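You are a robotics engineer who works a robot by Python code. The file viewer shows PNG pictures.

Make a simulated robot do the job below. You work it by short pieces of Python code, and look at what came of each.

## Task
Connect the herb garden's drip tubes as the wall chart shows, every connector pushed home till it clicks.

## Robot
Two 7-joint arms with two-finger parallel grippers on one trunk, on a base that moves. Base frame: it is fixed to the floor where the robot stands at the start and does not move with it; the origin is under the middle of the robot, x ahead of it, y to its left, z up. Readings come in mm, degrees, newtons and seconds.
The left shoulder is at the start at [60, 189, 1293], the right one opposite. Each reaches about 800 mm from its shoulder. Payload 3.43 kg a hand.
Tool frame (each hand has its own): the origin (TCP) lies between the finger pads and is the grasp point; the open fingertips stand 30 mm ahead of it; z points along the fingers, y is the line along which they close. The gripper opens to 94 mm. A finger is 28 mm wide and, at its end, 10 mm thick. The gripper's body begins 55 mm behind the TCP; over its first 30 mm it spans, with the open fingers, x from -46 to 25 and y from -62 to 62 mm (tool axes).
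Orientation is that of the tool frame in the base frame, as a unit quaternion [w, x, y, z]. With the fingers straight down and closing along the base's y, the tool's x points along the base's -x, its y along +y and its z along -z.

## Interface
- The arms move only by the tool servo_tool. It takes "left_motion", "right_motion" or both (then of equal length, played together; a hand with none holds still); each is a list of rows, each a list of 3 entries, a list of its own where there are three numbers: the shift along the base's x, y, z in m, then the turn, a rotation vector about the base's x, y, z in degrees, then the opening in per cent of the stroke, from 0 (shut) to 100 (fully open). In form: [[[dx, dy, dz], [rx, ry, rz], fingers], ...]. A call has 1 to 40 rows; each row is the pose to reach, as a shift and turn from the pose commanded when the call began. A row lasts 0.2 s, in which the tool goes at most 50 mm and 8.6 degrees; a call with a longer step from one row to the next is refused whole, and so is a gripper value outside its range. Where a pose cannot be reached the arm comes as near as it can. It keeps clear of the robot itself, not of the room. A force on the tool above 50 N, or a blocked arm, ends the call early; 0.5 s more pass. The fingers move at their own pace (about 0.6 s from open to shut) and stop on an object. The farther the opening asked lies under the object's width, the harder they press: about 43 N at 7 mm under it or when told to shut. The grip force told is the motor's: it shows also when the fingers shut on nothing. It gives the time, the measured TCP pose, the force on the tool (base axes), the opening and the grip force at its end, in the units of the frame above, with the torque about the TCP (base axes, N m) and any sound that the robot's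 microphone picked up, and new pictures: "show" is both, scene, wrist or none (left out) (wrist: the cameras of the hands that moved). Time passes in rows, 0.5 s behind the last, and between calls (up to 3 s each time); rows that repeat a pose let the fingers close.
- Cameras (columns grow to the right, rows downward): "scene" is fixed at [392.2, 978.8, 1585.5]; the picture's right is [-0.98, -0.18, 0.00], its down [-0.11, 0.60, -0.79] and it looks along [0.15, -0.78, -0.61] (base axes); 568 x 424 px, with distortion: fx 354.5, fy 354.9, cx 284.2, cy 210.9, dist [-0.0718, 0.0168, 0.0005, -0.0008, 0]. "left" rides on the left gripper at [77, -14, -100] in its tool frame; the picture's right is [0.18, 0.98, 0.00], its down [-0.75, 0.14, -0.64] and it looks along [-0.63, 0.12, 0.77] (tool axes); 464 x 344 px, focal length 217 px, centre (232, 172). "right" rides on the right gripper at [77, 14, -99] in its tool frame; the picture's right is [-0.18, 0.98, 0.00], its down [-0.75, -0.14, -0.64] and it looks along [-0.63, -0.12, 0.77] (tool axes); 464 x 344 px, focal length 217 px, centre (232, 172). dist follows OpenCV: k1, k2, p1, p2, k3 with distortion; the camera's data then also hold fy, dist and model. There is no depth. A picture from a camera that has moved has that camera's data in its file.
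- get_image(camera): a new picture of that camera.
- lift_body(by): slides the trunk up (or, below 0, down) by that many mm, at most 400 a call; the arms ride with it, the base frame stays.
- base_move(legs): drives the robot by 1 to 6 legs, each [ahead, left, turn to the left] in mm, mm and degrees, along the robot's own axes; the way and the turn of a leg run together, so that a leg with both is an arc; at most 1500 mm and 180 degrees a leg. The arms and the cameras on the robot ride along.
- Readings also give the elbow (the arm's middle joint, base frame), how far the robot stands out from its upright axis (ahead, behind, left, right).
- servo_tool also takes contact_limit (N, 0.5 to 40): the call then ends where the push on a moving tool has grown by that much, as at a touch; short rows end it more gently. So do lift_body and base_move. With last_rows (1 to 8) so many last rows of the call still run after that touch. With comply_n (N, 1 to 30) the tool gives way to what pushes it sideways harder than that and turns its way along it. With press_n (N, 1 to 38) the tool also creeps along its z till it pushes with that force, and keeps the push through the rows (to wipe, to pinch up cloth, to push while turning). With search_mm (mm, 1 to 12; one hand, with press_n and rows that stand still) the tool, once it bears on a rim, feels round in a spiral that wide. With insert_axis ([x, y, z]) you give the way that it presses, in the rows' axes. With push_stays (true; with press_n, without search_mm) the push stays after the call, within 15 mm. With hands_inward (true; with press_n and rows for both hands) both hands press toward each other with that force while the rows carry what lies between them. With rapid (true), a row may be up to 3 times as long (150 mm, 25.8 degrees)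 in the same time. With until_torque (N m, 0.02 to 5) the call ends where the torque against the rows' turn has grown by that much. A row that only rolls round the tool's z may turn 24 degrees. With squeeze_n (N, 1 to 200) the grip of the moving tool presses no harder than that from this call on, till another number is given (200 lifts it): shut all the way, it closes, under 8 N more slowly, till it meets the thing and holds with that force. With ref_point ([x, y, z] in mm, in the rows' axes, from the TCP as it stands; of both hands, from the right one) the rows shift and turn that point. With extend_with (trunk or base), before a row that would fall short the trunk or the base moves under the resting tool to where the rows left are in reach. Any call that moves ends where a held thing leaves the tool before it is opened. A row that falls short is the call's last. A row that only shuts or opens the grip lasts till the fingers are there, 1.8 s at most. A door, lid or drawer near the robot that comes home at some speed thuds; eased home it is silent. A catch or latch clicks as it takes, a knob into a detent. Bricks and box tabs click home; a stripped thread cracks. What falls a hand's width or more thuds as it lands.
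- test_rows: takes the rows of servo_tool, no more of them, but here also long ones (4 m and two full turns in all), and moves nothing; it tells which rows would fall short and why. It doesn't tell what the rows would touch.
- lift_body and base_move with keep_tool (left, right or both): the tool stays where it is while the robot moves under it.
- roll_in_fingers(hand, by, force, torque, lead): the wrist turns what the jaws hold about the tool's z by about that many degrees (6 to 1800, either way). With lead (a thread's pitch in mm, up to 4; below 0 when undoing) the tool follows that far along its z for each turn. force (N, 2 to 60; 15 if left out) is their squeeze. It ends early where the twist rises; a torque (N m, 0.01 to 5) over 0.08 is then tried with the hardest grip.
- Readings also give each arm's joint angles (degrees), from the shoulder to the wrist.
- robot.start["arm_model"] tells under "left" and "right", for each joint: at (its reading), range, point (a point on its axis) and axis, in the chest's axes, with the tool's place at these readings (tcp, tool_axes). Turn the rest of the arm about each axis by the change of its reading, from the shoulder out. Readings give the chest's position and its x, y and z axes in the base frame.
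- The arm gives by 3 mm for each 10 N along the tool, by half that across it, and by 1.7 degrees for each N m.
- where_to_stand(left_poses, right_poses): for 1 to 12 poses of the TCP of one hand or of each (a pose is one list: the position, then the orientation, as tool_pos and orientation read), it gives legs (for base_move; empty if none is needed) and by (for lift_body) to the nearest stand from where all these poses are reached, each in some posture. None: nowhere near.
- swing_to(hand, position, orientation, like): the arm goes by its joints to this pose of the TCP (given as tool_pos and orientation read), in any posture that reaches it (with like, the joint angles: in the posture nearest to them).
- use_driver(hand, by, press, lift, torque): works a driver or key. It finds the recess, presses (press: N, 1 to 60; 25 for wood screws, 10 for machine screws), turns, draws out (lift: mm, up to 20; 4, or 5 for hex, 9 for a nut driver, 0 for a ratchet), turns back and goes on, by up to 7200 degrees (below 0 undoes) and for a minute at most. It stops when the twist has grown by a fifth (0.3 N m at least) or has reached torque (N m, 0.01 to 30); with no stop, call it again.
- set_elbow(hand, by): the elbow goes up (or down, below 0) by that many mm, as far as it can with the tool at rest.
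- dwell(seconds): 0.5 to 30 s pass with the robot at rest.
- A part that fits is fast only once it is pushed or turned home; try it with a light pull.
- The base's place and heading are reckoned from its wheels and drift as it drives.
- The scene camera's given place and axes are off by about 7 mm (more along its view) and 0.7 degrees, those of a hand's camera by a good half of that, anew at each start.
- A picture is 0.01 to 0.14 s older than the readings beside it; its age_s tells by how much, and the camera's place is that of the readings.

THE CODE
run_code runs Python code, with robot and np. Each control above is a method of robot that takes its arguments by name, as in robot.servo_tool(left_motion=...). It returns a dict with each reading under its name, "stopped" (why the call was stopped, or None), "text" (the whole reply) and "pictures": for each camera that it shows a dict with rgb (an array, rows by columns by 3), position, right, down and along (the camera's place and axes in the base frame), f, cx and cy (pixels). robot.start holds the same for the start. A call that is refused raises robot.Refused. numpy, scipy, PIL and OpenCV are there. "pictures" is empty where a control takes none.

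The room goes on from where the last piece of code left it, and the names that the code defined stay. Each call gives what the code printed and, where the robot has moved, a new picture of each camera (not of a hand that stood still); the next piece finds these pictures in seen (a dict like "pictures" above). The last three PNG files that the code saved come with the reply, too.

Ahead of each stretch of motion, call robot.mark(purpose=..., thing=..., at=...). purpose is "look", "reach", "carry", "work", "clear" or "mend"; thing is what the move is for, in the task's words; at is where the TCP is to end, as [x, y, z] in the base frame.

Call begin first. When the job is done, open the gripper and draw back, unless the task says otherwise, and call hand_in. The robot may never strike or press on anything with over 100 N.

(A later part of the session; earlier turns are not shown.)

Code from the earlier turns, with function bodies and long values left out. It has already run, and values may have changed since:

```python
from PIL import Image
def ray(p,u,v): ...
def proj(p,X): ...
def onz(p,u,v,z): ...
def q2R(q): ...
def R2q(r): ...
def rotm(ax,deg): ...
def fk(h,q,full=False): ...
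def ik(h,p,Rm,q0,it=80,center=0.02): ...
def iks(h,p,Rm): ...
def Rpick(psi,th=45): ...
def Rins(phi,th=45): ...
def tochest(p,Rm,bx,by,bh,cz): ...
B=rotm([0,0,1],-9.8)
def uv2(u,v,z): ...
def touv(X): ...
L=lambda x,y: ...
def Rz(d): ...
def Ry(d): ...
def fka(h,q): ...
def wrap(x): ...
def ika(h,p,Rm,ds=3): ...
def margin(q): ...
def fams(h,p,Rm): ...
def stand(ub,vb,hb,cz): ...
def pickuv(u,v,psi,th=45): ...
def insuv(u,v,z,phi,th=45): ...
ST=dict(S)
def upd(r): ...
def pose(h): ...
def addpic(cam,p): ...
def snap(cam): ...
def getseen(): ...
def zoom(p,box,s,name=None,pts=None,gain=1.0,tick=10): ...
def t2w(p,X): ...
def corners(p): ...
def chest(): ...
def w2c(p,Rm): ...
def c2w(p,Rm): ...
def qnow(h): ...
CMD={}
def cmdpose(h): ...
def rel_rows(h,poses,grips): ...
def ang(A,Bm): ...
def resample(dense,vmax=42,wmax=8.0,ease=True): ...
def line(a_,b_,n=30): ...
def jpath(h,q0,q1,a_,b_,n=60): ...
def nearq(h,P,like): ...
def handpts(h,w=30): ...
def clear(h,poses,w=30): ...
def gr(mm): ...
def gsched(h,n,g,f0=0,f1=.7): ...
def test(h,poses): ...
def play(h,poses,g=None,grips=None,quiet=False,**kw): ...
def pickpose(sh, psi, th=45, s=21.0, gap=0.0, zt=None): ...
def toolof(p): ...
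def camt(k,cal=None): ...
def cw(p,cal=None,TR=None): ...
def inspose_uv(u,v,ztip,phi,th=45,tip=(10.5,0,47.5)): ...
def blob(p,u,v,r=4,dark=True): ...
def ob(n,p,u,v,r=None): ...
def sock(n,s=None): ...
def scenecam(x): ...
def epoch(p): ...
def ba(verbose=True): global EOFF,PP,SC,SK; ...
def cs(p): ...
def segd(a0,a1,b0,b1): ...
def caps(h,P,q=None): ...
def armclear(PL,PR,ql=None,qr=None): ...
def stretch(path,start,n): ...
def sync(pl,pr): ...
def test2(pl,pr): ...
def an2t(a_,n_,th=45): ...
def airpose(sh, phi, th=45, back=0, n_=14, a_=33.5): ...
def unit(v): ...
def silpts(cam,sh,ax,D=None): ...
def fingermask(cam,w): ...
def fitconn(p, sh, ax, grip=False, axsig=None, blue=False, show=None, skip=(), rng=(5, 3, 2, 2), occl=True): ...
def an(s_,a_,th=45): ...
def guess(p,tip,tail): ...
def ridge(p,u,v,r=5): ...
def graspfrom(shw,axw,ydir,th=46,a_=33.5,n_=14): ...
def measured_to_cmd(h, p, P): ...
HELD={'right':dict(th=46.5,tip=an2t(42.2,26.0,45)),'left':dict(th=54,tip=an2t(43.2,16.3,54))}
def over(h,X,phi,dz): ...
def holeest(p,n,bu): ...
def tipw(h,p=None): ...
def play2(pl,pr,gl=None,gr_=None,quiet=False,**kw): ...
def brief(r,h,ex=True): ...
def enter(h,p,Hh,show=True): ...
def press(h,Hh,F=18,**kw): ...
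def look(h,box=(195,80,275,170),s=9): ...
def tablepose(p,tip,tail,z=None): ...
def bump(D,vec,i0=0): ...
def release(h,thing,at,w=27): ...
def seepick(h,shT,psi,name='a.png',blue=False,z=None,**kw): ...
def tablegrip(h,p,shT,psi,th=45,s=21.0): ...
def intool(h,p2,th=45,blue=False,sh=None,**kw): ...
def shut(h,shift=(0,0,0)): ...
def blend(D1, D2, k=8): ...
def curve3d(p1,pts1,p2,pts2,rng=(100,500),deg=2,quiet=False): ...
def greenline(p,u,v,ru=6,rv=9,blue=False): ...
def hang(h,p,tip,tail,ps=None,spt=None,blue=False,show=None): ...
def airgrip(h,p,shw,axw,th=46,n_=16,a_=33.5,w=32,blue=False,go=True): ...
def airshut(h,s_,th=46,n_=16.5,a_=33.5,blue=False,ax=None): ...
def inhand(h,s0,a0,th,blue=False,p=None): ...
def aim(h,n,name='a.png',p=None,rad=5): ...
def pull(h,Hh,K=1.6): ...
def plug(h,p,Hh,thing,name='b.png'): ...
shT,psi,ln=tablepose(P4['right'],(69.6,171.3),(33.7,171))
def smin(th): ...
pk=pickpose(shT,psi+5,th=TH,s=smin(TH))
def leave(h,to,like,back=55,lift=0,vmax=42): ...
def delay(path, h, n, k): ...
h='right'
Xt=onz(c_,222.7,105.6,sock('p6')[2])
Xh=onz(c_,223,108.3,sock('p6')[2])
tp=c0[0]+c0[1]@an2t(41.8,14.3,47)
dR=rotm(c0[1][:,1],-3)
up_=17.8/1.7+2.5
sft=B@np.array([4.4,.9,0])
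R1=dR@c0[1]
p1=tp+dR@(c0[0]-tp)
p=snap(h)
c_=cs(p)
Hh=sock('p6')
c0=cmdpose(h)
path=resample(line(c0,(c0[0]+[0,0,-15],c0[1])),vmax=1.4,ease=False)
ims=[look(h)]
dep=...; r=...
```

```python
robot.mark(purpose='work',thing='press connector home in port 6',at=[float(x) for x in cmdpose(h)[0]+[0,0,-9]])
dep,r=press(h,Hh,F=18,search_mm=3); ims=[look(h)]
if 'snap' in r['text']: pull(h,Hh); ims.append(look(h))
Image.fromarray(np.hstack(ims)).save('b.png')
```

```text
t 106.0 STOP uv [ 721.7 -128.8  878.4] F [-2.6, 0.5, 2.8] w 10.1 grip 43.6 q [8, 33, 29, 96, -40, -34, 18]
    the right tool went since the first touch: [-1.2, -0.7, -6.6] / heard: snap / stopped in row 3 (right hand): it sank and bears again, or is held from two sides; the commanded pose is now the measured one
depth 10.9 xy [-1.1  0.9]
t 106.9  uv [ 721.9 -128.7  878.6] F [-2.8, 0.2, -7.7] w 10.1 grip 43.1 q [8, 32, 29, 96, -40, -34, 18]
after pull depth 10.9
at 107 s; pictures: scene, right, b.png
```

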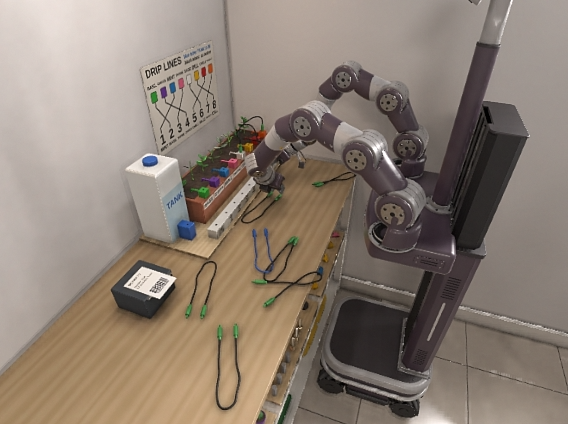

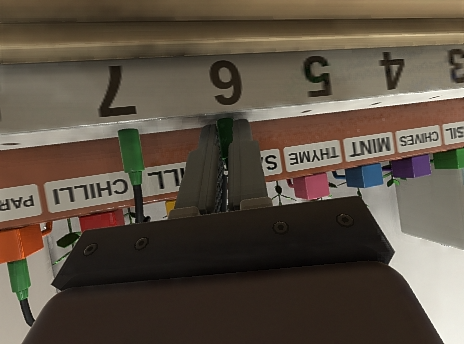

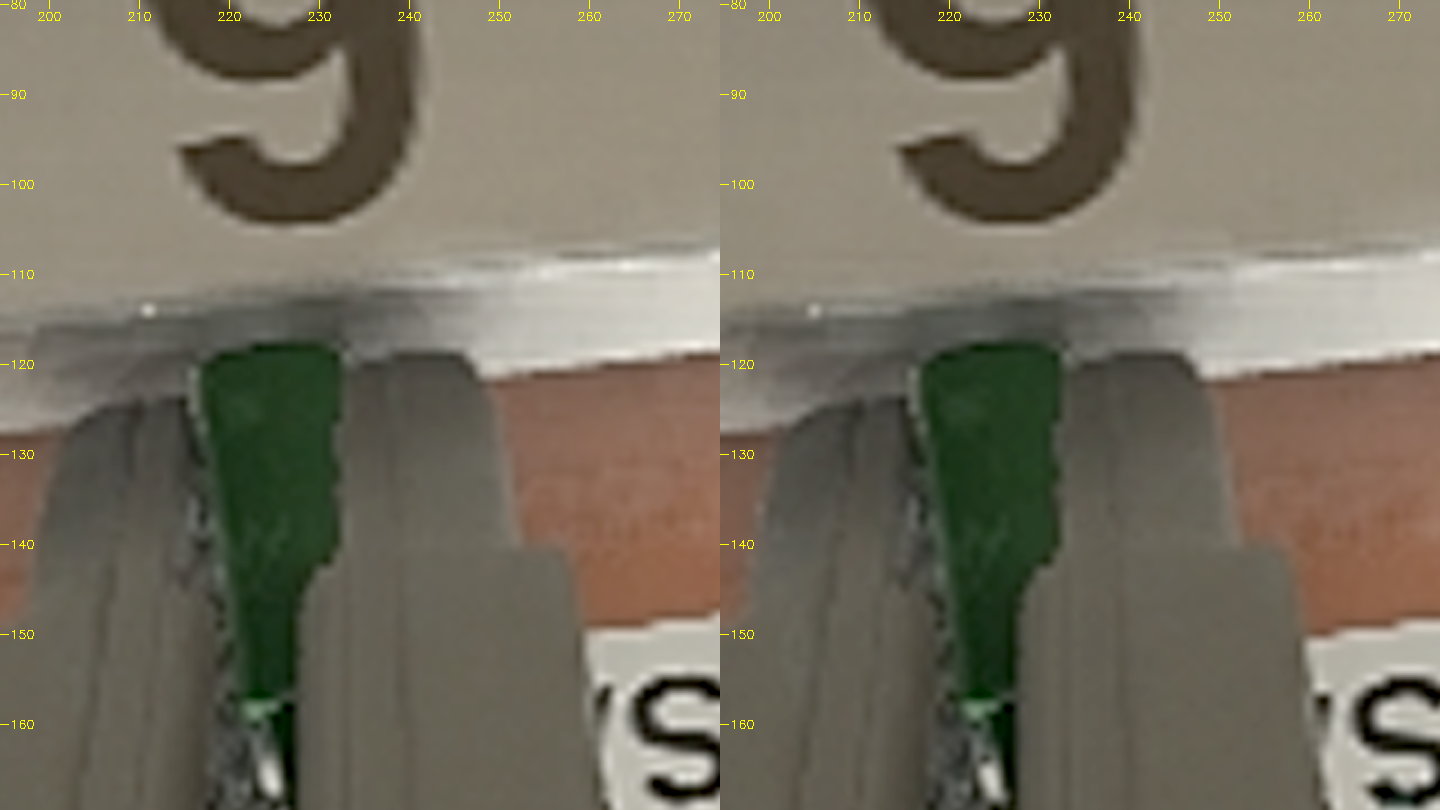

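```python
h='right'; RW=(uv2(610,-215,975),Rins(25-9.8,47)); c0=cmdpose(h); RB=(c0[0]-c0[1][:,2]*45+B@[-15,0,0],c0[1])
pr=resample(blend(line(c0,RB,10),line(RB,RW,20),3),vmax=30); print(clear(h,pr[1:]),[int(armclear(cmdpose('left'),P_)) for P_ in pr],test(h,pr))
release(h,'port 6 connector',RW[0]); r=play(h,pr); CMD[h]=None
p,shT2,psi2=seepick('left',shT,psi)
zoom(snap('right'),(100,40,380,220),5,'b.png',gain=1.3,tick=20)
```

```text
{'wall': (42, 5), 'manifold': (25, 0), 'board': (59, 0)} [56, 58, 71, 92, 115, 140, 152] every row is in reach
t 110.5  uv [ 612.  -214.9  978.3] F [0.2, -0.3, 0.0] w 27.3 grip 0.1 q [29, 14, 17, 119, -85, -37, 41]
    err [ 2.  -0.2  3.3] 0.9
fit z 803.2 (35, 0.69, {'rear': -0.32, 'tip': 1.03, 'tail': -0.03, 'end': -0.18, 'sh': 0.02, 'body': 0.28}) -> sh [626.7 -28.3 806.1] psi -102.5 len 43.1 moved [-1.3  0.   0. ]
at 110 s; pictures: scene, right, a.png, b.png
```

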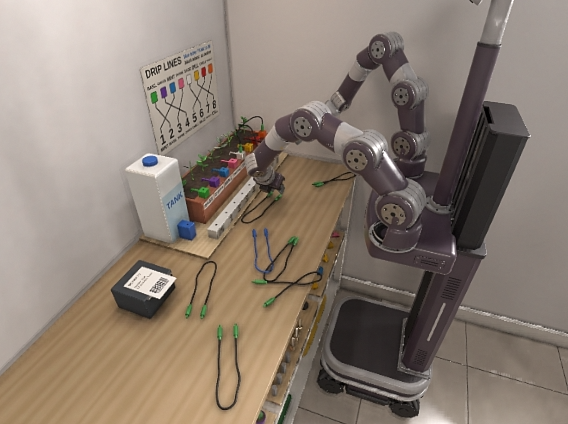

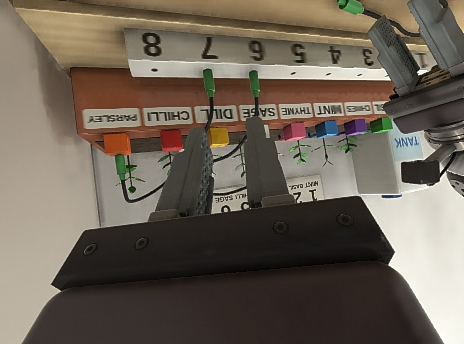

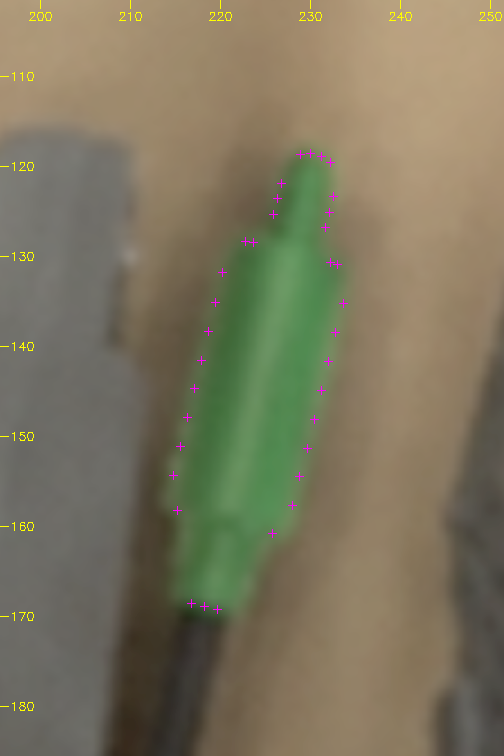

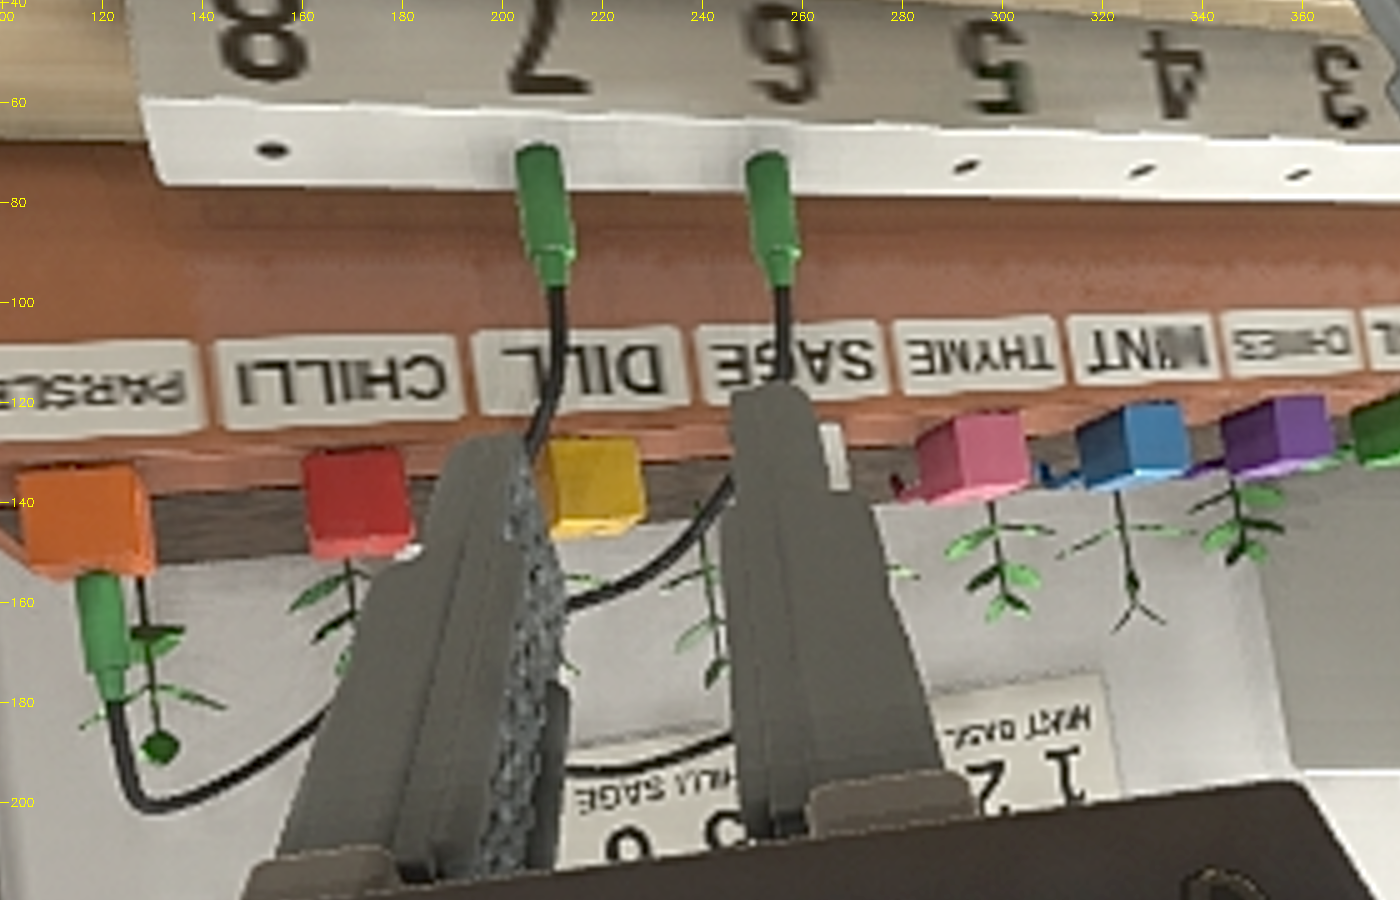

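```python
h='left'; robot.mark(purpose='reach',thing='third black tube, connector for port 5',at=[float(x) for x in pk[0]])
def hd(psi): return np.array([np.cos(np.radians(psi)),np.sin(np.radians(psi)),0])
def intool(h,p2,th=45,blue=False,sh=None,**kw):
    cr_=np.array([-14,0,30.]); at,nt=an2t(1,0,th),an2t(0,1,th)
    s_,ax_,info=fitconn(p2,cr_+smin(th)*at-5.85*nt,at,axsig=3,show=sh,blue=blue,rng=(6,4,2,2),**kw)
    o,d=ray(camt(h),*proj(camt(h),s_)); s2=o+d*((cr_@nt-5.85)-o@nt)/(d@nt)
    print('in tool',an(s_,ax_,th),'| on bench plane',an(s2,ax_,th),'s %.1f'%((s2-cr_)@at),info); return s2,ax_
def pick(h,p,shT,psi,th,off=0,blue=False,name='d.png',**kw):
    p2=tablegrip(h,p,shT-20*hd(psi)+20*hd(psi+off),psi+off,th=th,s=smin(th)); sh_=[]
    s2,ax_=intool(h,p2,th,sh=sh_,blue=blue,**kw); ds=(s2-[-14,0,30])@an2t(1,0,th)-smin(th); dy=s2[1]-20*ax_[1]; ok=abs(ds)<4 and abs(dy)<4
    if ok:
        shut(h,an2t(ds,0,th)+[0,dy,0]); sh_.append(look(h,(205,95,261,179)))
        HELD[h]=dict(th=th+1,tip=np.array([-14,0,30.])+an2t(smin(th)+9.9,-5.85,th))
    Image.fromarray(np.hstack(sh_)).save(name); return ok
pick(h,p,shT2,psi2,50,off=4)
```

```text
t 113.2 STOP uv [631.7   2.5 832.2] F [-1.1, 0.1, -0.1] w 27.2 grip 0.3 q [-14, 51, 17, 76, 59, 48, 50]
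corner z 799.9
in tool a 31.7 n 28.4 y 0.7 th 55.9 side 4.2 | on bench plane a 31.1 n 26.1 y 0.6 th 55.9 side 4.2 s 22.6 (35, 0.77, {'rear': -0.19, 'tip': 0.98, 'tail': -0.12, 'end': -0.15, 'sh': -0.18, 'body': 0.58})
t 114.2  uv [632.1   2.4 832.1] F [-0.1, 0.5, 1.1] w 9.2 grip 43.0 q [-14, 51, 17, 76, 59, 48, 50]
at 114 s; pictures: scene, left, d.png
```

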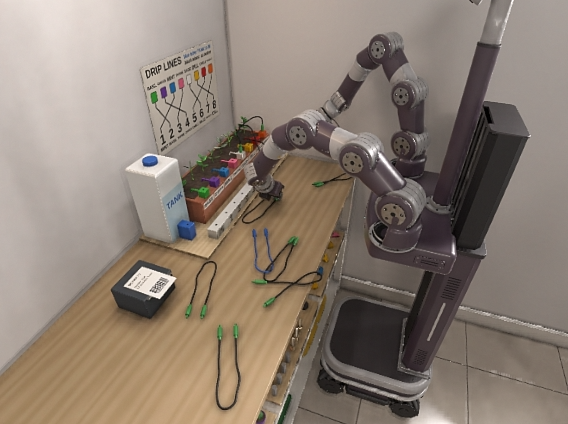

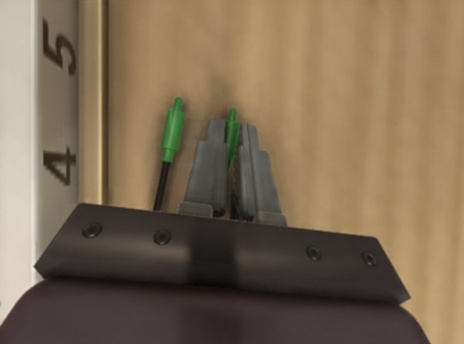

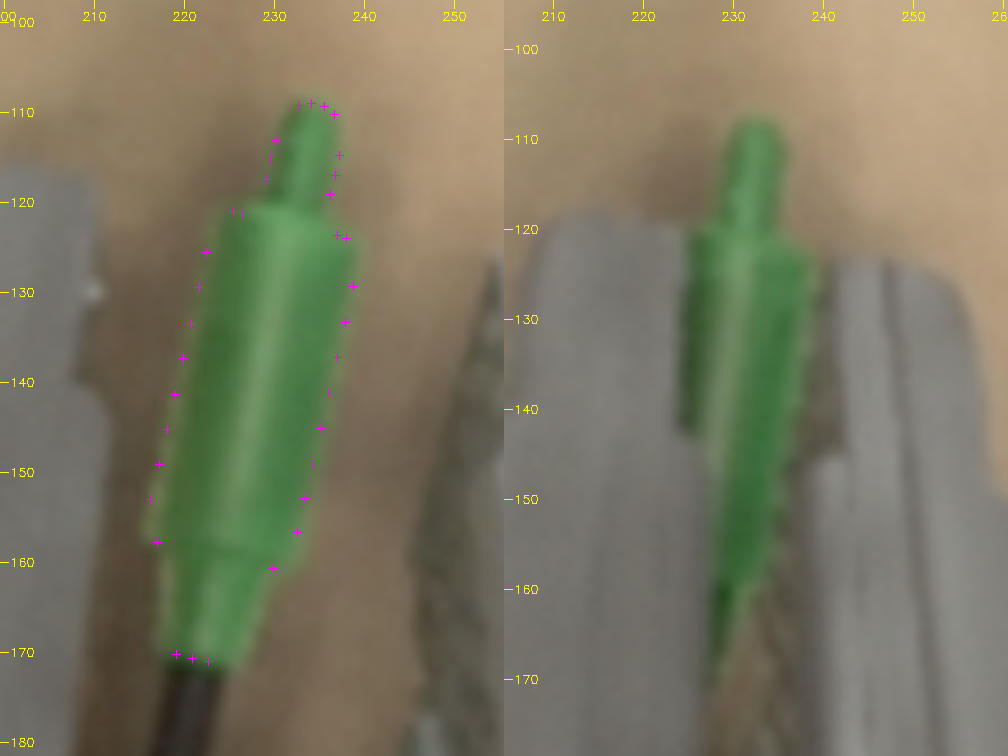

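```python
def liftflip(h,LH,up=45,back=(0,0,0),vmax=30,go=True,thing='',like=None):
    c0=cmdpose(h); U=(c0[0]+[0,0,up]+B@np.array(back,float),c0[1])
    D2=line(U,LH,60) if like is None else jpath(h,nearq(h,U,qnow(h)),nearq(h,LH,np.array(like)),U,LH)
    path=resample(blend(line(c0,U,9),D2,5),vmax=vmax); o='left' if h=='right' else 'right'
    t=test(h,path); print(len(path),fams(h,*w2c(*LH)),clear(h,path[2:]),min(int(armclear(*((P_,cmdpose(o)) if h=='left' else (cmdpose(o),P_)))) for P_ in path[::2]),t)
    if go and 'every row' in t:
        robot.mark(purpose='carry',thing=thing,at=[float(x) for x in LH[0]]); return play(h,path)
    for p_,R_ in path[::3]: print(touv(p_),np.round(touv(R_@an2t(1,0,HELD[h]['th'])),2).tolist())
r=liftflip('left',over('left',uv2(625,-55,1104),-48,0),back=(-15,0,0),thing='third black tube, for CHILLI and port 5')
```

```text
21 [([-29, 10, 0, 108, 51, 19, -61], 26), ([-29, 10, 0, 108, -129, -19, 119], 26)] {'table': (56, 0), 'manifold': (69, 0)} 108 every row is in reach
t 118.7  uv [ 607.8  -33.7 1144.7] F [-0.8, -0.5, 0.0] w 9.2 grip 42.8 q [-29, -3, 26, 91, 43, 22, -54]
    err [1.  1.2 0.1] 0.25
at 119 s; pictures: scene, left
```

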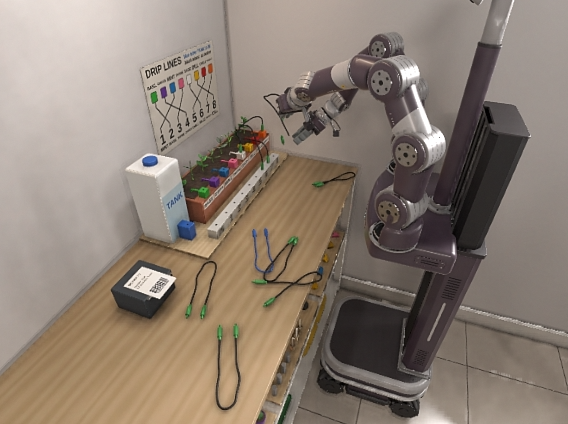

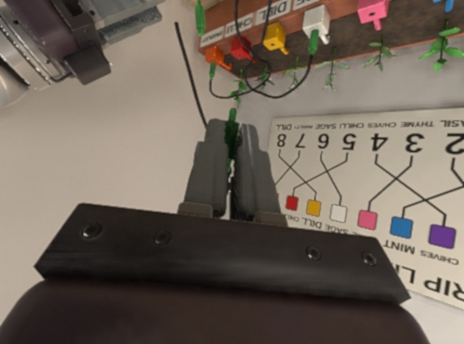

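```python
ps,pl_,pr_=snap('scene'),snap('left'),snap('right')
zoom(ps,(205,80,335,230),7,'a.png'); Image.fromarray(np.vstack([zoom(pl_,(0,0,464,230),2.5,tick=50),zoom(pr_,(0,0,464,230),2.5,tick=50)])).save('b.png')
```

```text
at 121 s; pictures: a.png, b.png
```

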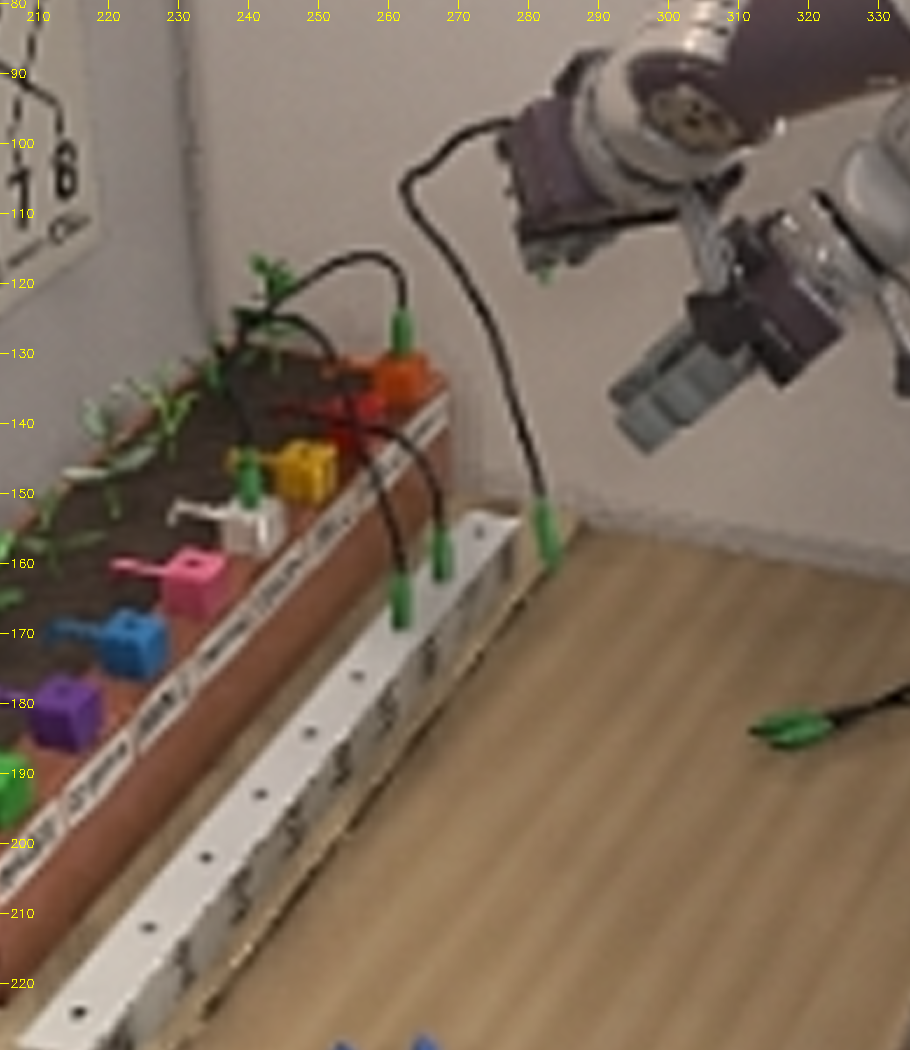

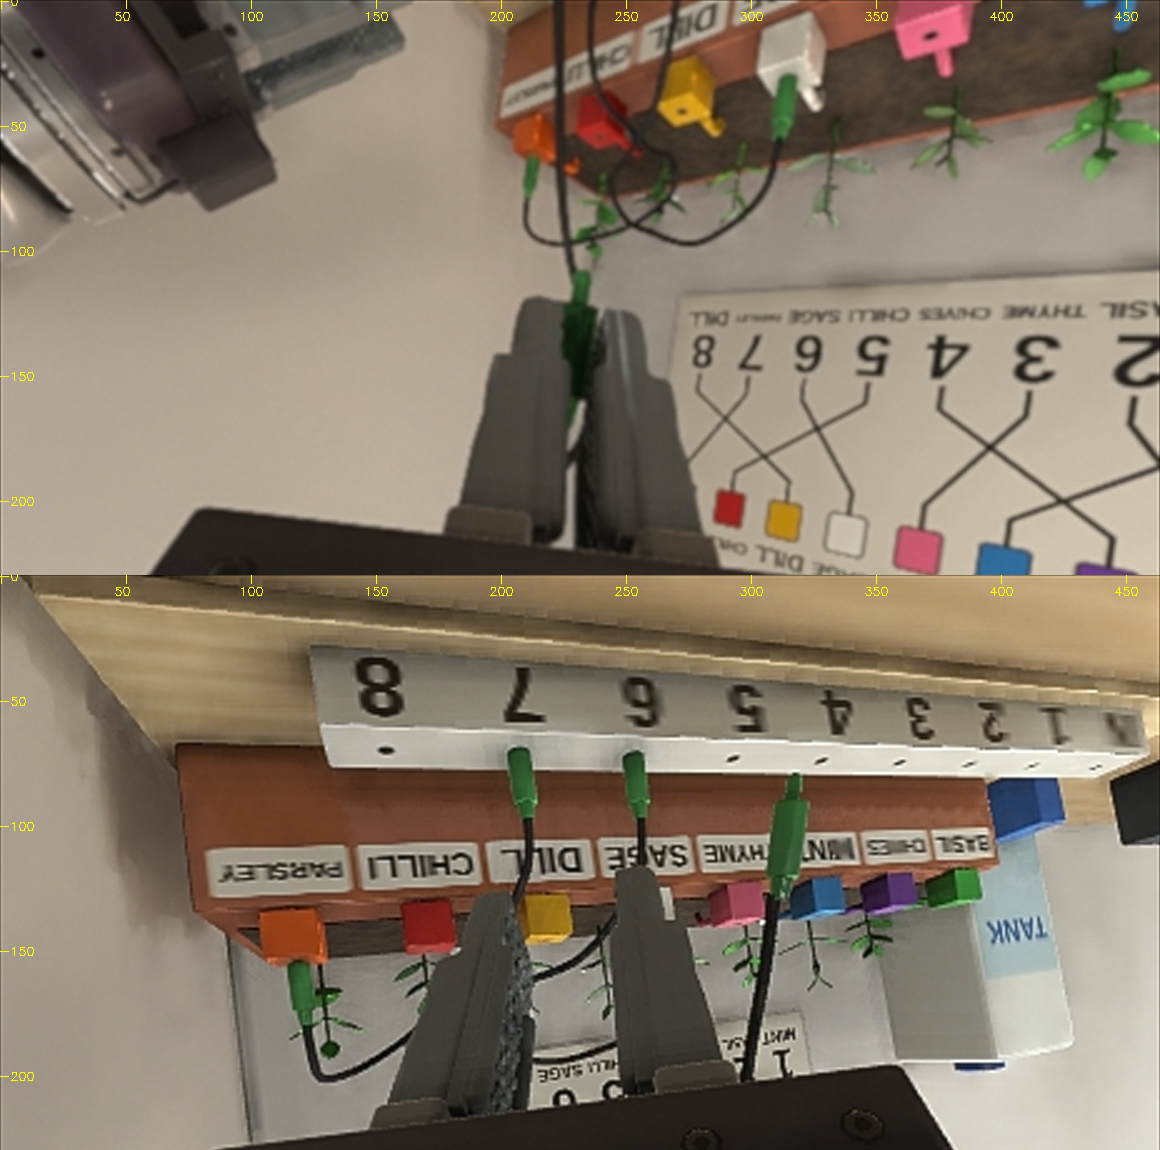

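```python
ps,pr_=snap('scene'),snap('right'); sh_=[]
Image.fromarray(np.hstack([zoom(ps,(265,120,305,170),12),zoom(pr_,(280,70,340,170),6,gain=1.3)])).save('a.png')
mono,ster=hang('right',pr_,(317.8,78.5),(311,128),ps,(282.7,155.5),show=sh_)
def tubeaxis(ps,spts,p,pts,shw):
    X=curve3d(ps,[ridge(ps,u,v,3) for u,v in spts],p,[ridge(p,u,v,6) for u,v in pts],rng=(900,1500),deg=1)
    d=unit(X[0]-X[-1]); print('tube dir',np.round(touv(d),2).tolist(),'sh->tube',np.round(touv(unit(shw-X[0])),2).tolist()); return d
d=tubeaxis(ps,[(281,148),(280,144),(279,141),(278,138)],pr_,[(310,133),(308,145),(306,160),(303,175)],ster[0])
```

```text
mono [725.6 -39.6 890.4] [-0.05, 0.12, -0.99] a 97.1 n 172.6 y 110.3 th 47.6 side 7.1 (12, 0.73, {'rear': 0.02, 'body': 0.22})
stereo [ 642.4 -114.3  920.9] [-0.19, -0.0, -0.98] a 61.3 n 67.2 y 77.7 th 57.5 side 4.4 [array([-0.6,  1.3]), array([0.1, 0.3])]
(281.0, 148.0) [ 655.2 -123.4  958.8] [306.1 139.3] 0.1
(279.54663212435236, 144.0) [ 661.  -123.2  974.8] [305.1 157.5] 0.0
(278.0833333333333, 141.0) [ 666.4 -122.4  986.8] [304.4 170.7] 0.1
(277.1949030868629, 138.0) [ 669.9 -122.5  998.6] [303.9 183.1] 0.0
tube dir [-0.35, -0.02, -0.94] sh->tube [-0.31, 0.22, -0.92]
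at 123 s; pictures: a.png
```

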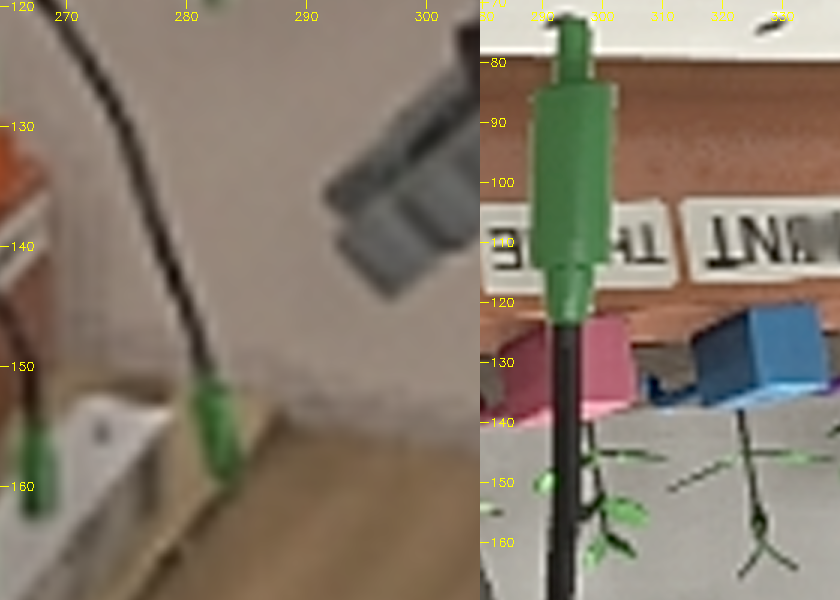

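```python
from scipy.ndimage import label
def findconn(p,u,v,rad=30,blue=False):
    W=p['rgb'].astype(float); g=((W[...,2]-W[...,0]) if blue else W[...,1]-np.maximum(W[...,0],W[...,2]))/(W.sum(2)+30)
    lab,n=label(g>(.12 if blue else .07)); best=None
    for i in range(1,n+1):
        yy,xx=np.nonzero(lab==i)
        if len(xx)<150: continue
        d=np.hypot(xx.mean()-u,yy.mean()-v)
        if d<rad and (best is None or d<best[0]): best=(d,xx,yy)
    _,xx,yy=best; Pn=np.stack([xx,yy],1).astype(float); m=Pn.mean(0); V=np.linalg.svd(Pn-m,full_matrices=False)[2][0]; V*=np.sign(V[1]); t=(Pn-m)@V
    return m+V*(t.min()-.5),m+V*(t.max()+.5)
def follow(p,uv,steps,r=4):
    out=[]; u,v=uv; du=0
    for s in steps:
        u2,v2=ridge(p,round(u+du*s),round(v+s),r); du=(u2-u)/(v2-v) if out else 0; u,v=u2,v2; out.append((u,v))
    return out
def hang2(h,uv,suv,blue=False,name='a.png'):
    ps,p=snap('scene'),snap(h); tip,tail=findconn(p,*uv,blue=blue); print('tip',tip,'tail',tail); sh_=[]
    mono,ster=hang(h,p,tip,tail,ps,suv,blue=blue,show=sh_); m,d=greenline(ps,*suv,blue=blue)
    sp=follow(ps,m-d*7,[-1,-3,-3,-3],2); hp=follow(p,tail,[5,10,10,10,10],5)
    X=curve3d(ps,sp,p,hp,rng=(800,1600),deg=1,quiet=True); print('tube dir',np.round(touv(unit(X[0]-X[-1])),2).tolist(),'sh->tube',np.round(touv(unit(ster[0]-X[0])),2).tolist())
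    im=zoom(ps,(m[0]-21,m[1]-40,m[0]+21,m[1]+23),12,pts=[m]+sp); Image.fromarray(np.hstack([sh_[0],im])).save(name)
    return p,mono,ster
p,mono,ster=hang2('right',(303,100),(282.5,155.5))
```

```text
tip [295.4  72.5] tail [294.2 124.5]
mono [ 650.2 -129.6  909.5] [-0.34, -0.03, -0.94] a 72.7 n 67.3 y 60.6 th 67.0 side 6.4 (35, 0.6, {'rear': 0.04, 'tip': 0.04, 'tail': -0.03, 'end': -0.24, 'sh': 0.05, 'body': 0.02})
stereo [ 648.7 -131.3  911.2] [-0.22, 0.06, -0.97] a 70.9 n 65.3 y 59.6 th 57.9 side 8.1 [array([-0.4,  1. ]), array([0.1, 0.2])]
tube dir [-0.36, -0.04, -0.93] sh->tube [-0.22, 0.05, -0.97]
at 123 s; pictures: a.png
```

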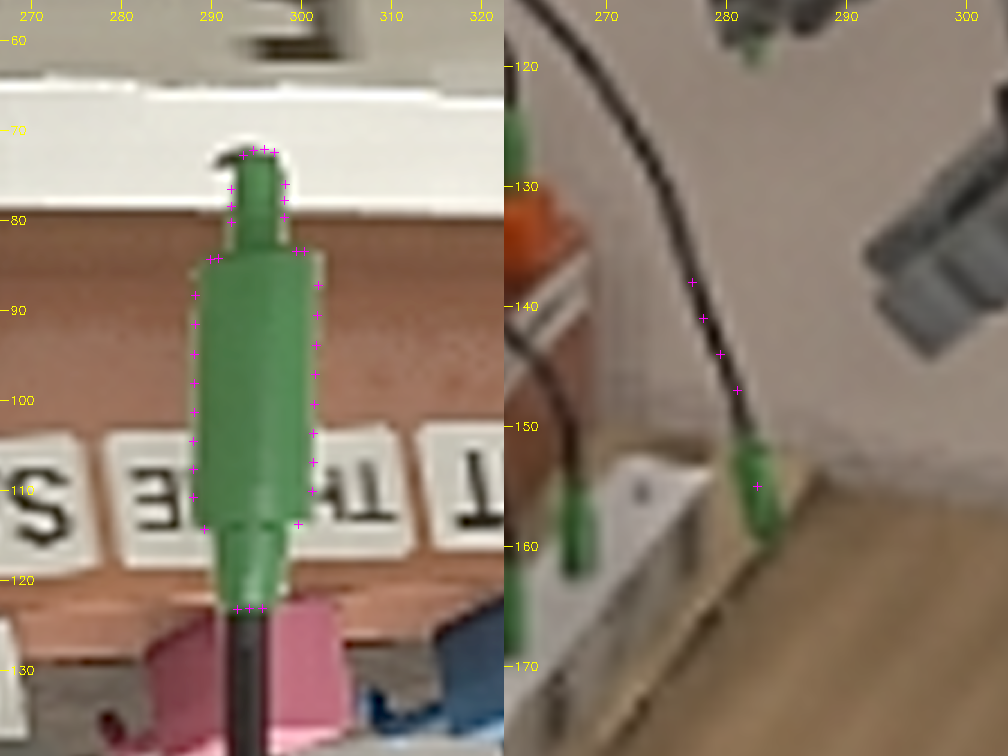

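```python
def airgrip(h,p,shw,axw,th=46,n_=16,a_=33.5,w=32,blue=False,go=True,back=40,phi=None,thing=''):
    T,Rm=toolof(p); yd=Rm[:,1] if phi is None else Rins(phi-9.8)[:,1]
    G=graspfrom(shw,axw,yd,th=th,n_=n_,a_=a_); Gc=measured_to_cmd(h,p,G); c0=cmdpose(h)
    mid=(Gc[0]-Gc[1]@an2t(0,back,th),Gc[1]); path=resample(blend(line(c0,mid,20),line(mid,Gc,14),4),vmax=17,wmax=5)
    o='left' if h=='right' else 'right'; print(len(path),'arms',int(armclear(*((Gc,cmdpose(o)) if h=='left' else (cmdpose(o),Gc)))),clear(h,path,46)); t=test(h,path); print(t)
    if 'every row' not in t or not go: return None
    robot.mark(purpose='reach',thing=thing,at=[float(x) for x in G[0]])
    r=play(h,path,grips=gsched(h,len(path),gr(w),0,.4),quiet=True); brief(r,h)
    p2=snap(h); T2,R2=toolof(p2); sh_=[]; s0,a0=R2.T@(shw-T2),R2.T@axw
    s_,ax_,info=fitconn(p2,s0,a0,axsig=2,show=sh_,rng=(7,4,2,2),blue=blue); print('expected',an(s0,a0,th),'| fit',an(s_,ax_,th),info)
    ps=snap('scene'); m=proj(cs(ps),shw); Image.fromarray(np.hstack([sh_[0],zoom(ps,(m[0]-35,m[1]-50,m[0]+35,m[1]+34),9)])).save('b.png')
    return s_,ax_,s0,sh_
res=airgrip('right',p,(mono[0]+ster[0])/2,unit(B@[-.33,-.02,-.94]),th=47,w=38,thing='third black tube, hanging connector for CHILLI')
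```

```text
8 arms 65 {'wall': (49, 0)}
every row is in reach
t 125.5  uv [ 647.  -136.2  946. ] F [-0.2, 1.0, 0.5] w 38.1 grip 0.2 q [10, 29, 1, 114, -124, -24, 99]
expected a 32.6 n 15.8 y -0.3 th 46.9 side -0.0 | fit a 36.8 n 20.4 y -0.5 th 45.9 side 1.4 (35, 0.36, {'rear': 0.92, 'tip': 0.15, 'tail': -0.25, 'end': 0.13, 'sh': -0.17, 'body': 0.02})
at 126 s; pictures: scene, right, b.png
```

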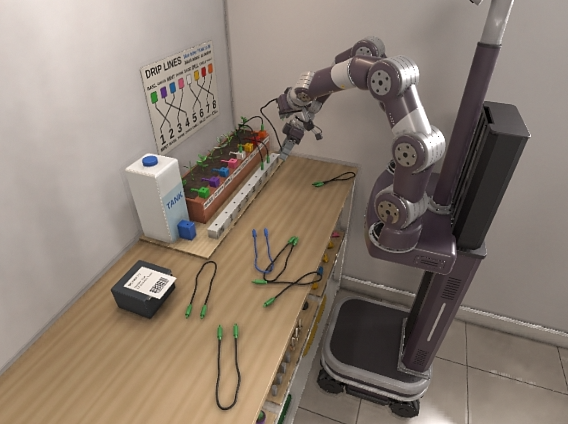

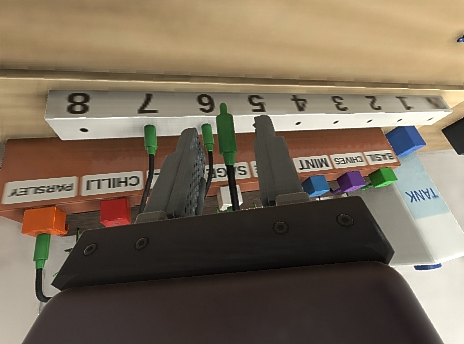

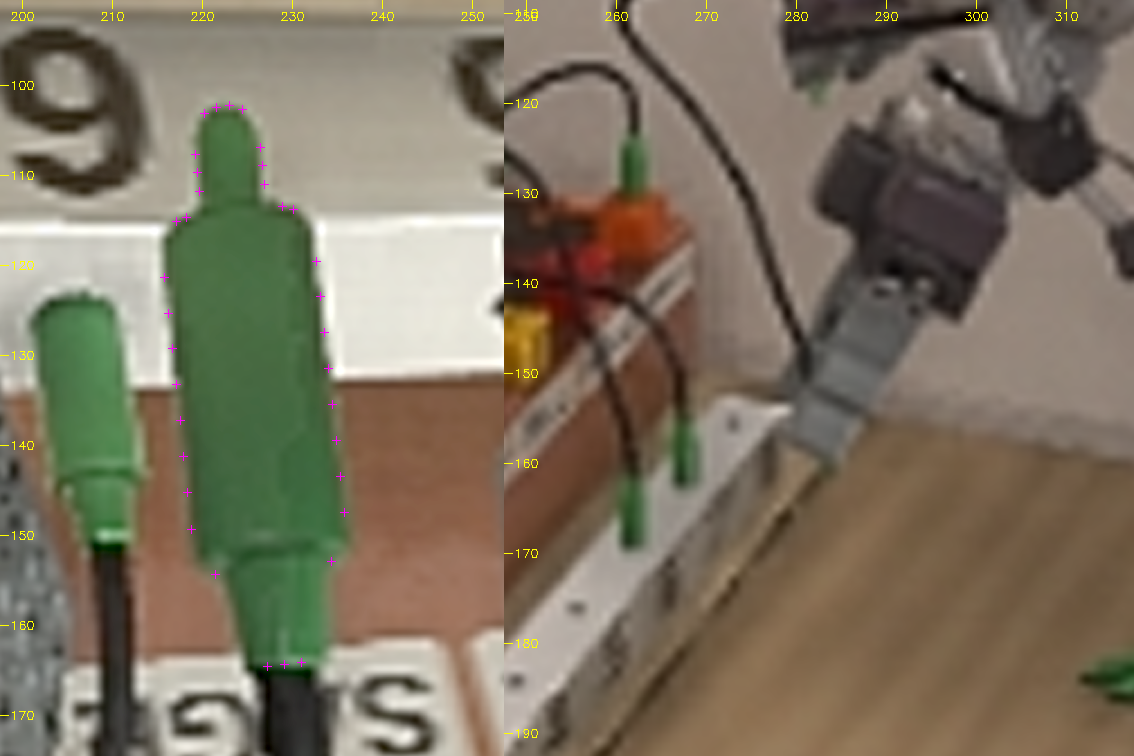

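```python
h='right'; sB,aB,sh_=airshut(h,res[0],th=46.5,n_=17.5,a_=33.8); HELD[h]=dict(th=46.5,tip=sB+9.9*an2t(1,0,46.5))
RO=over('right',sock('red'),3,22); LW=over('left',uv2(715,-45,905),-42,0)
print(fams('right',*w2c(*RO)),fams('left',*w2c(*LW)),armclear(LW,RO))
c0=cmdpose('right'); mid=over('right',uv2(725,-232,975),5,0)
pr=resample(blend(line(c0,mid,25),line(mid,RO,20),8),vmax=26); pl=resample(line(cmdpose('left'),LW),vmax=26)
pl,pr=sync(pl,pr); test2(pl,pr)
for a_,b_ in list(zip(pl,pr))[::2]: print(touv(a_[0]+a_[1]@HELD['left']['tip']),touv(b_[0]+b_[1]@HELD['right']['tip']))
Image.fromarray(sh_[0]).save('a.png')
```

```text
t 126.6  uv [ 648.9 -135.   942.4] F [1.0, -1.2, -0.8] w 10.0 grip 43.3 q [10, 30, 1, 114, -123, -24, 98]
in hand a 36.8 n 23.2 y -1.2 th 46.5 side 0.0 (14, 0.12, {'end': -0.02, 'sh': 0.01, 'tip': 0.06})
[([14, 29, 23, 75, 59, 15, -70], 40), ([14, 29, 23, 75, -121, -15, 110], 42)] [([-24, 21, 41, 77, 121, 16, -134], 37), ([-24, 27, 29, 86, -51, -18, 38], 45)] 134.73160573264087
arms [63, 56, 109, 134] L {'manifold': (65, 9), 'drip': (67, 9)} R {'planter': (63, 9), 'drip': (37, 9)}
every row is in reach
[ 630.   -54.4 1092.9] [ 660.3 -137.3  898.6]
[ 650.   -52.2 1048.7] [ 685.8 -173.5  927.7]
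[ 670.   -50.  1004.5] [ 712.9 -210.1  956.6]
[690.  -47.8 960.3] [ 756.5 -232.4  965.8]
[710.  -45.6 916.1] [ 802.8 -233.9  953.2]
at 127 s; pictures: scene, right, a.png
```

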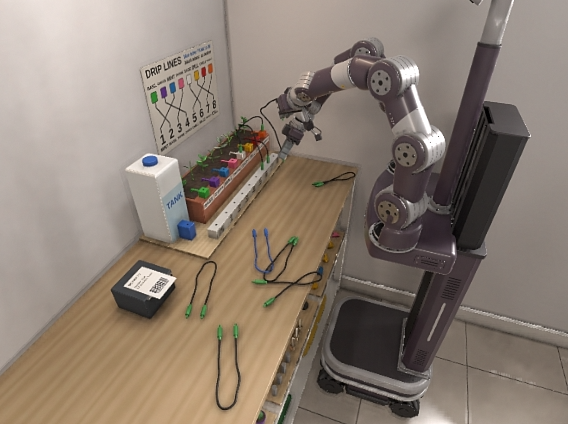

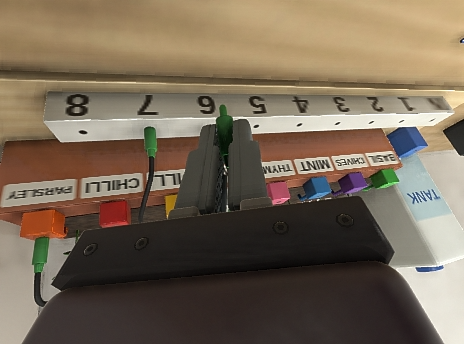

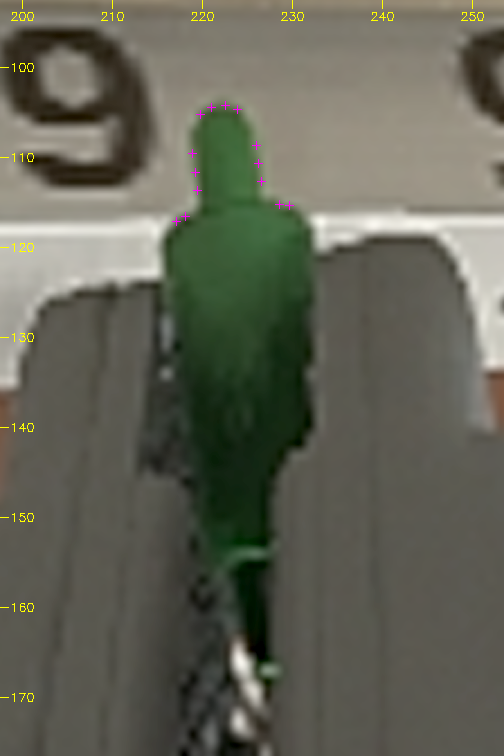

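```python
def tipat(h,uv,n_,th):
    o,d=ray(camt(h),*uv); nt=an2t(0,1,th); return o+d*(n_-o@nt)/(d@nt)
HELD['right']=dict(th=46.5,tip=tipat('right',(222.3,104.3),17.5,46.5)); print(an(HELD['right']['tip'],[0,0,1],46.5))
RO=over('right',sock('red'),3,22)
pr=resample(blend(line(c0,mid,25),line(mid,RO,20),8),vmax=24); pl=resample(line(cmdpose('left'),LW),vmax=26); pl,pr=sync(pl,pr)
robot.mark(purpose='carry',thing='third black tube to CHILLI dripper',at=[float(x) for x in over('right',sock('red'),3,-9)[0]])
r=play2(pl,pr); p,Hh,bu=aim('right','red')
```

```text
a 44.5 n 17.5 y -0.1 th 0.0 side 0.0
left t 129.5  uv [696.4 -26.5 945.3] F [0.3, -0.3, -0.2] w 9.2 grip 42.8 q [-24, 8, 72, 49, 82, 14, -94]
    err [ 1.4  0.3 -0.3] 0.52
right t 129.5  uv [ 796.2 -234.6  995. ] F [0.5, 0.6, -0.9] w 9.8 grip 42.3 q [14, 44, -5, 91, -114, -13, 102]
    err [-0.7  0.5  0.5] 0.34
red pred [218.7  72.2] seen [219.3  74.6] seen-model [ 3.3 -0.   0. ] tip-hole [-1.9 -0.5 23.2]
at 130 s; pictures: scene, right, left, a.png
```

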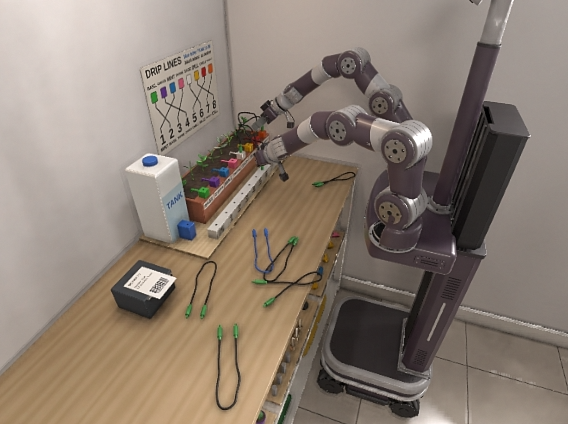

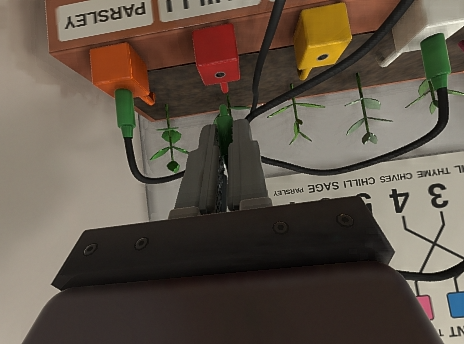

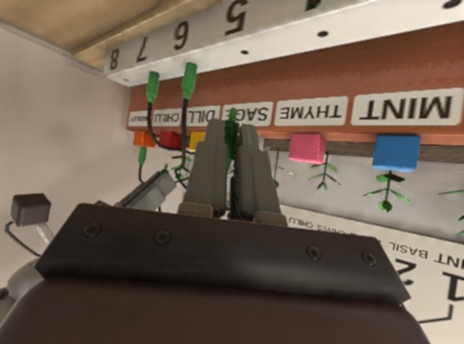

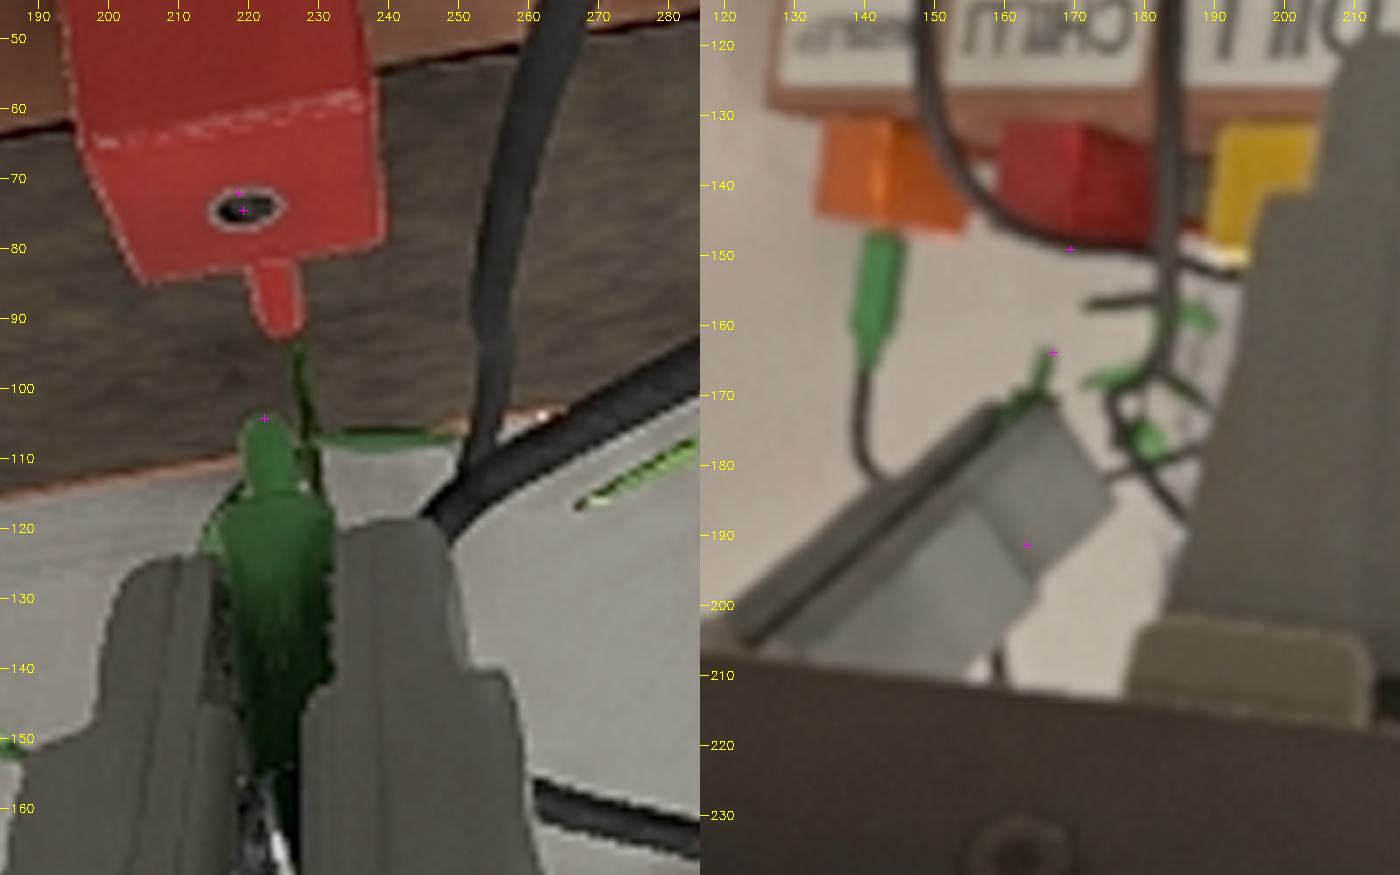

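```python
h='right'; ob('red',p,*bu); HELD[h]['tip']=tipat('right',(222.3,104.3),16.3,46.5)
def pull(h,Hh,K=1.6):
    CMD[h]=None; c0=cmdpose(h); F=np.array(ST[h+'_ft_force']); up_=(F[2]+3.8)/K if F[2]>7 else (F[2]+3.8)/2.4
    r=play(h,[(c0[0]+[0,0,up_*f],c0[1]) for f in ((.45,.8,1,1) if up_>5 else (.6,1,1))],quiet=True); CMD[h]=None; brief(r,h)
    dep=Hh[2]-tipw(h)[2]; print('after pull depth %.1f'%dep); return dep,r
def plug(h,p,Hh,thing,name='b.png',sure=3.8):
    dep,r=enter(h,p,Hh); ims=[look(h)]; ok=False
    if dep>-2.5:
        robot.mark(purpose='work',thing='press connector home in '+thing,at=[float(x) for x in cmdpose(h)[0]+[0,0,dep-10]])
        sn='snap' in r['text']; dep,r=press(h,Hh) if dep>sure else press(h,Hh,search_mm=4); sn=sn or 'snap' in r['text']
        if sn: d2,r=pull(h,Hh); ok=d2>dep-1.5
        ims.append(look(h))
    Image.fromarray(np.hstack(ims)).save(name); print('seated' if ok else 'NOT SEATED'); return ok
ok=plug(h,p,Hh,'CHILLI dripper')
```

```text
offset before entry [-0.  -1.1  2. ]
t 131.8 STOP uv [ 798.9 -234.4  970.8] F [-1.9, 1.2, 0.1] w 9.8 grip 42.5 q [14, 44, -2, 89, -103, -12, 91]
depth 1.3 False
t 135.5 STOP uv [ 796.4 -235.1  960.2] F [1.0, 1.2, 1.9] w 9.8 grip 43.3 q [15, 37, 16, 83, -72, -15, 60]
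    the right tool went since the first touch: [-2.4, 0.1, -6.8] / heard: snap / stopped in row 3 (right hand): it sank and bears again, or is held from two sides; the commanded pose is now the measured one
depth 10.6 xy [0.  0.2]
t 136.3  uv [ 796.4 -235.   960.2] F [-1.3, 1.8, 0.0] w 9.8 grip 42.6 q [15, 36, 16, 83, -72, -15, 59]
after pull depth 10.6
seated
at 136 s; pictures: scene, right, b.png
```

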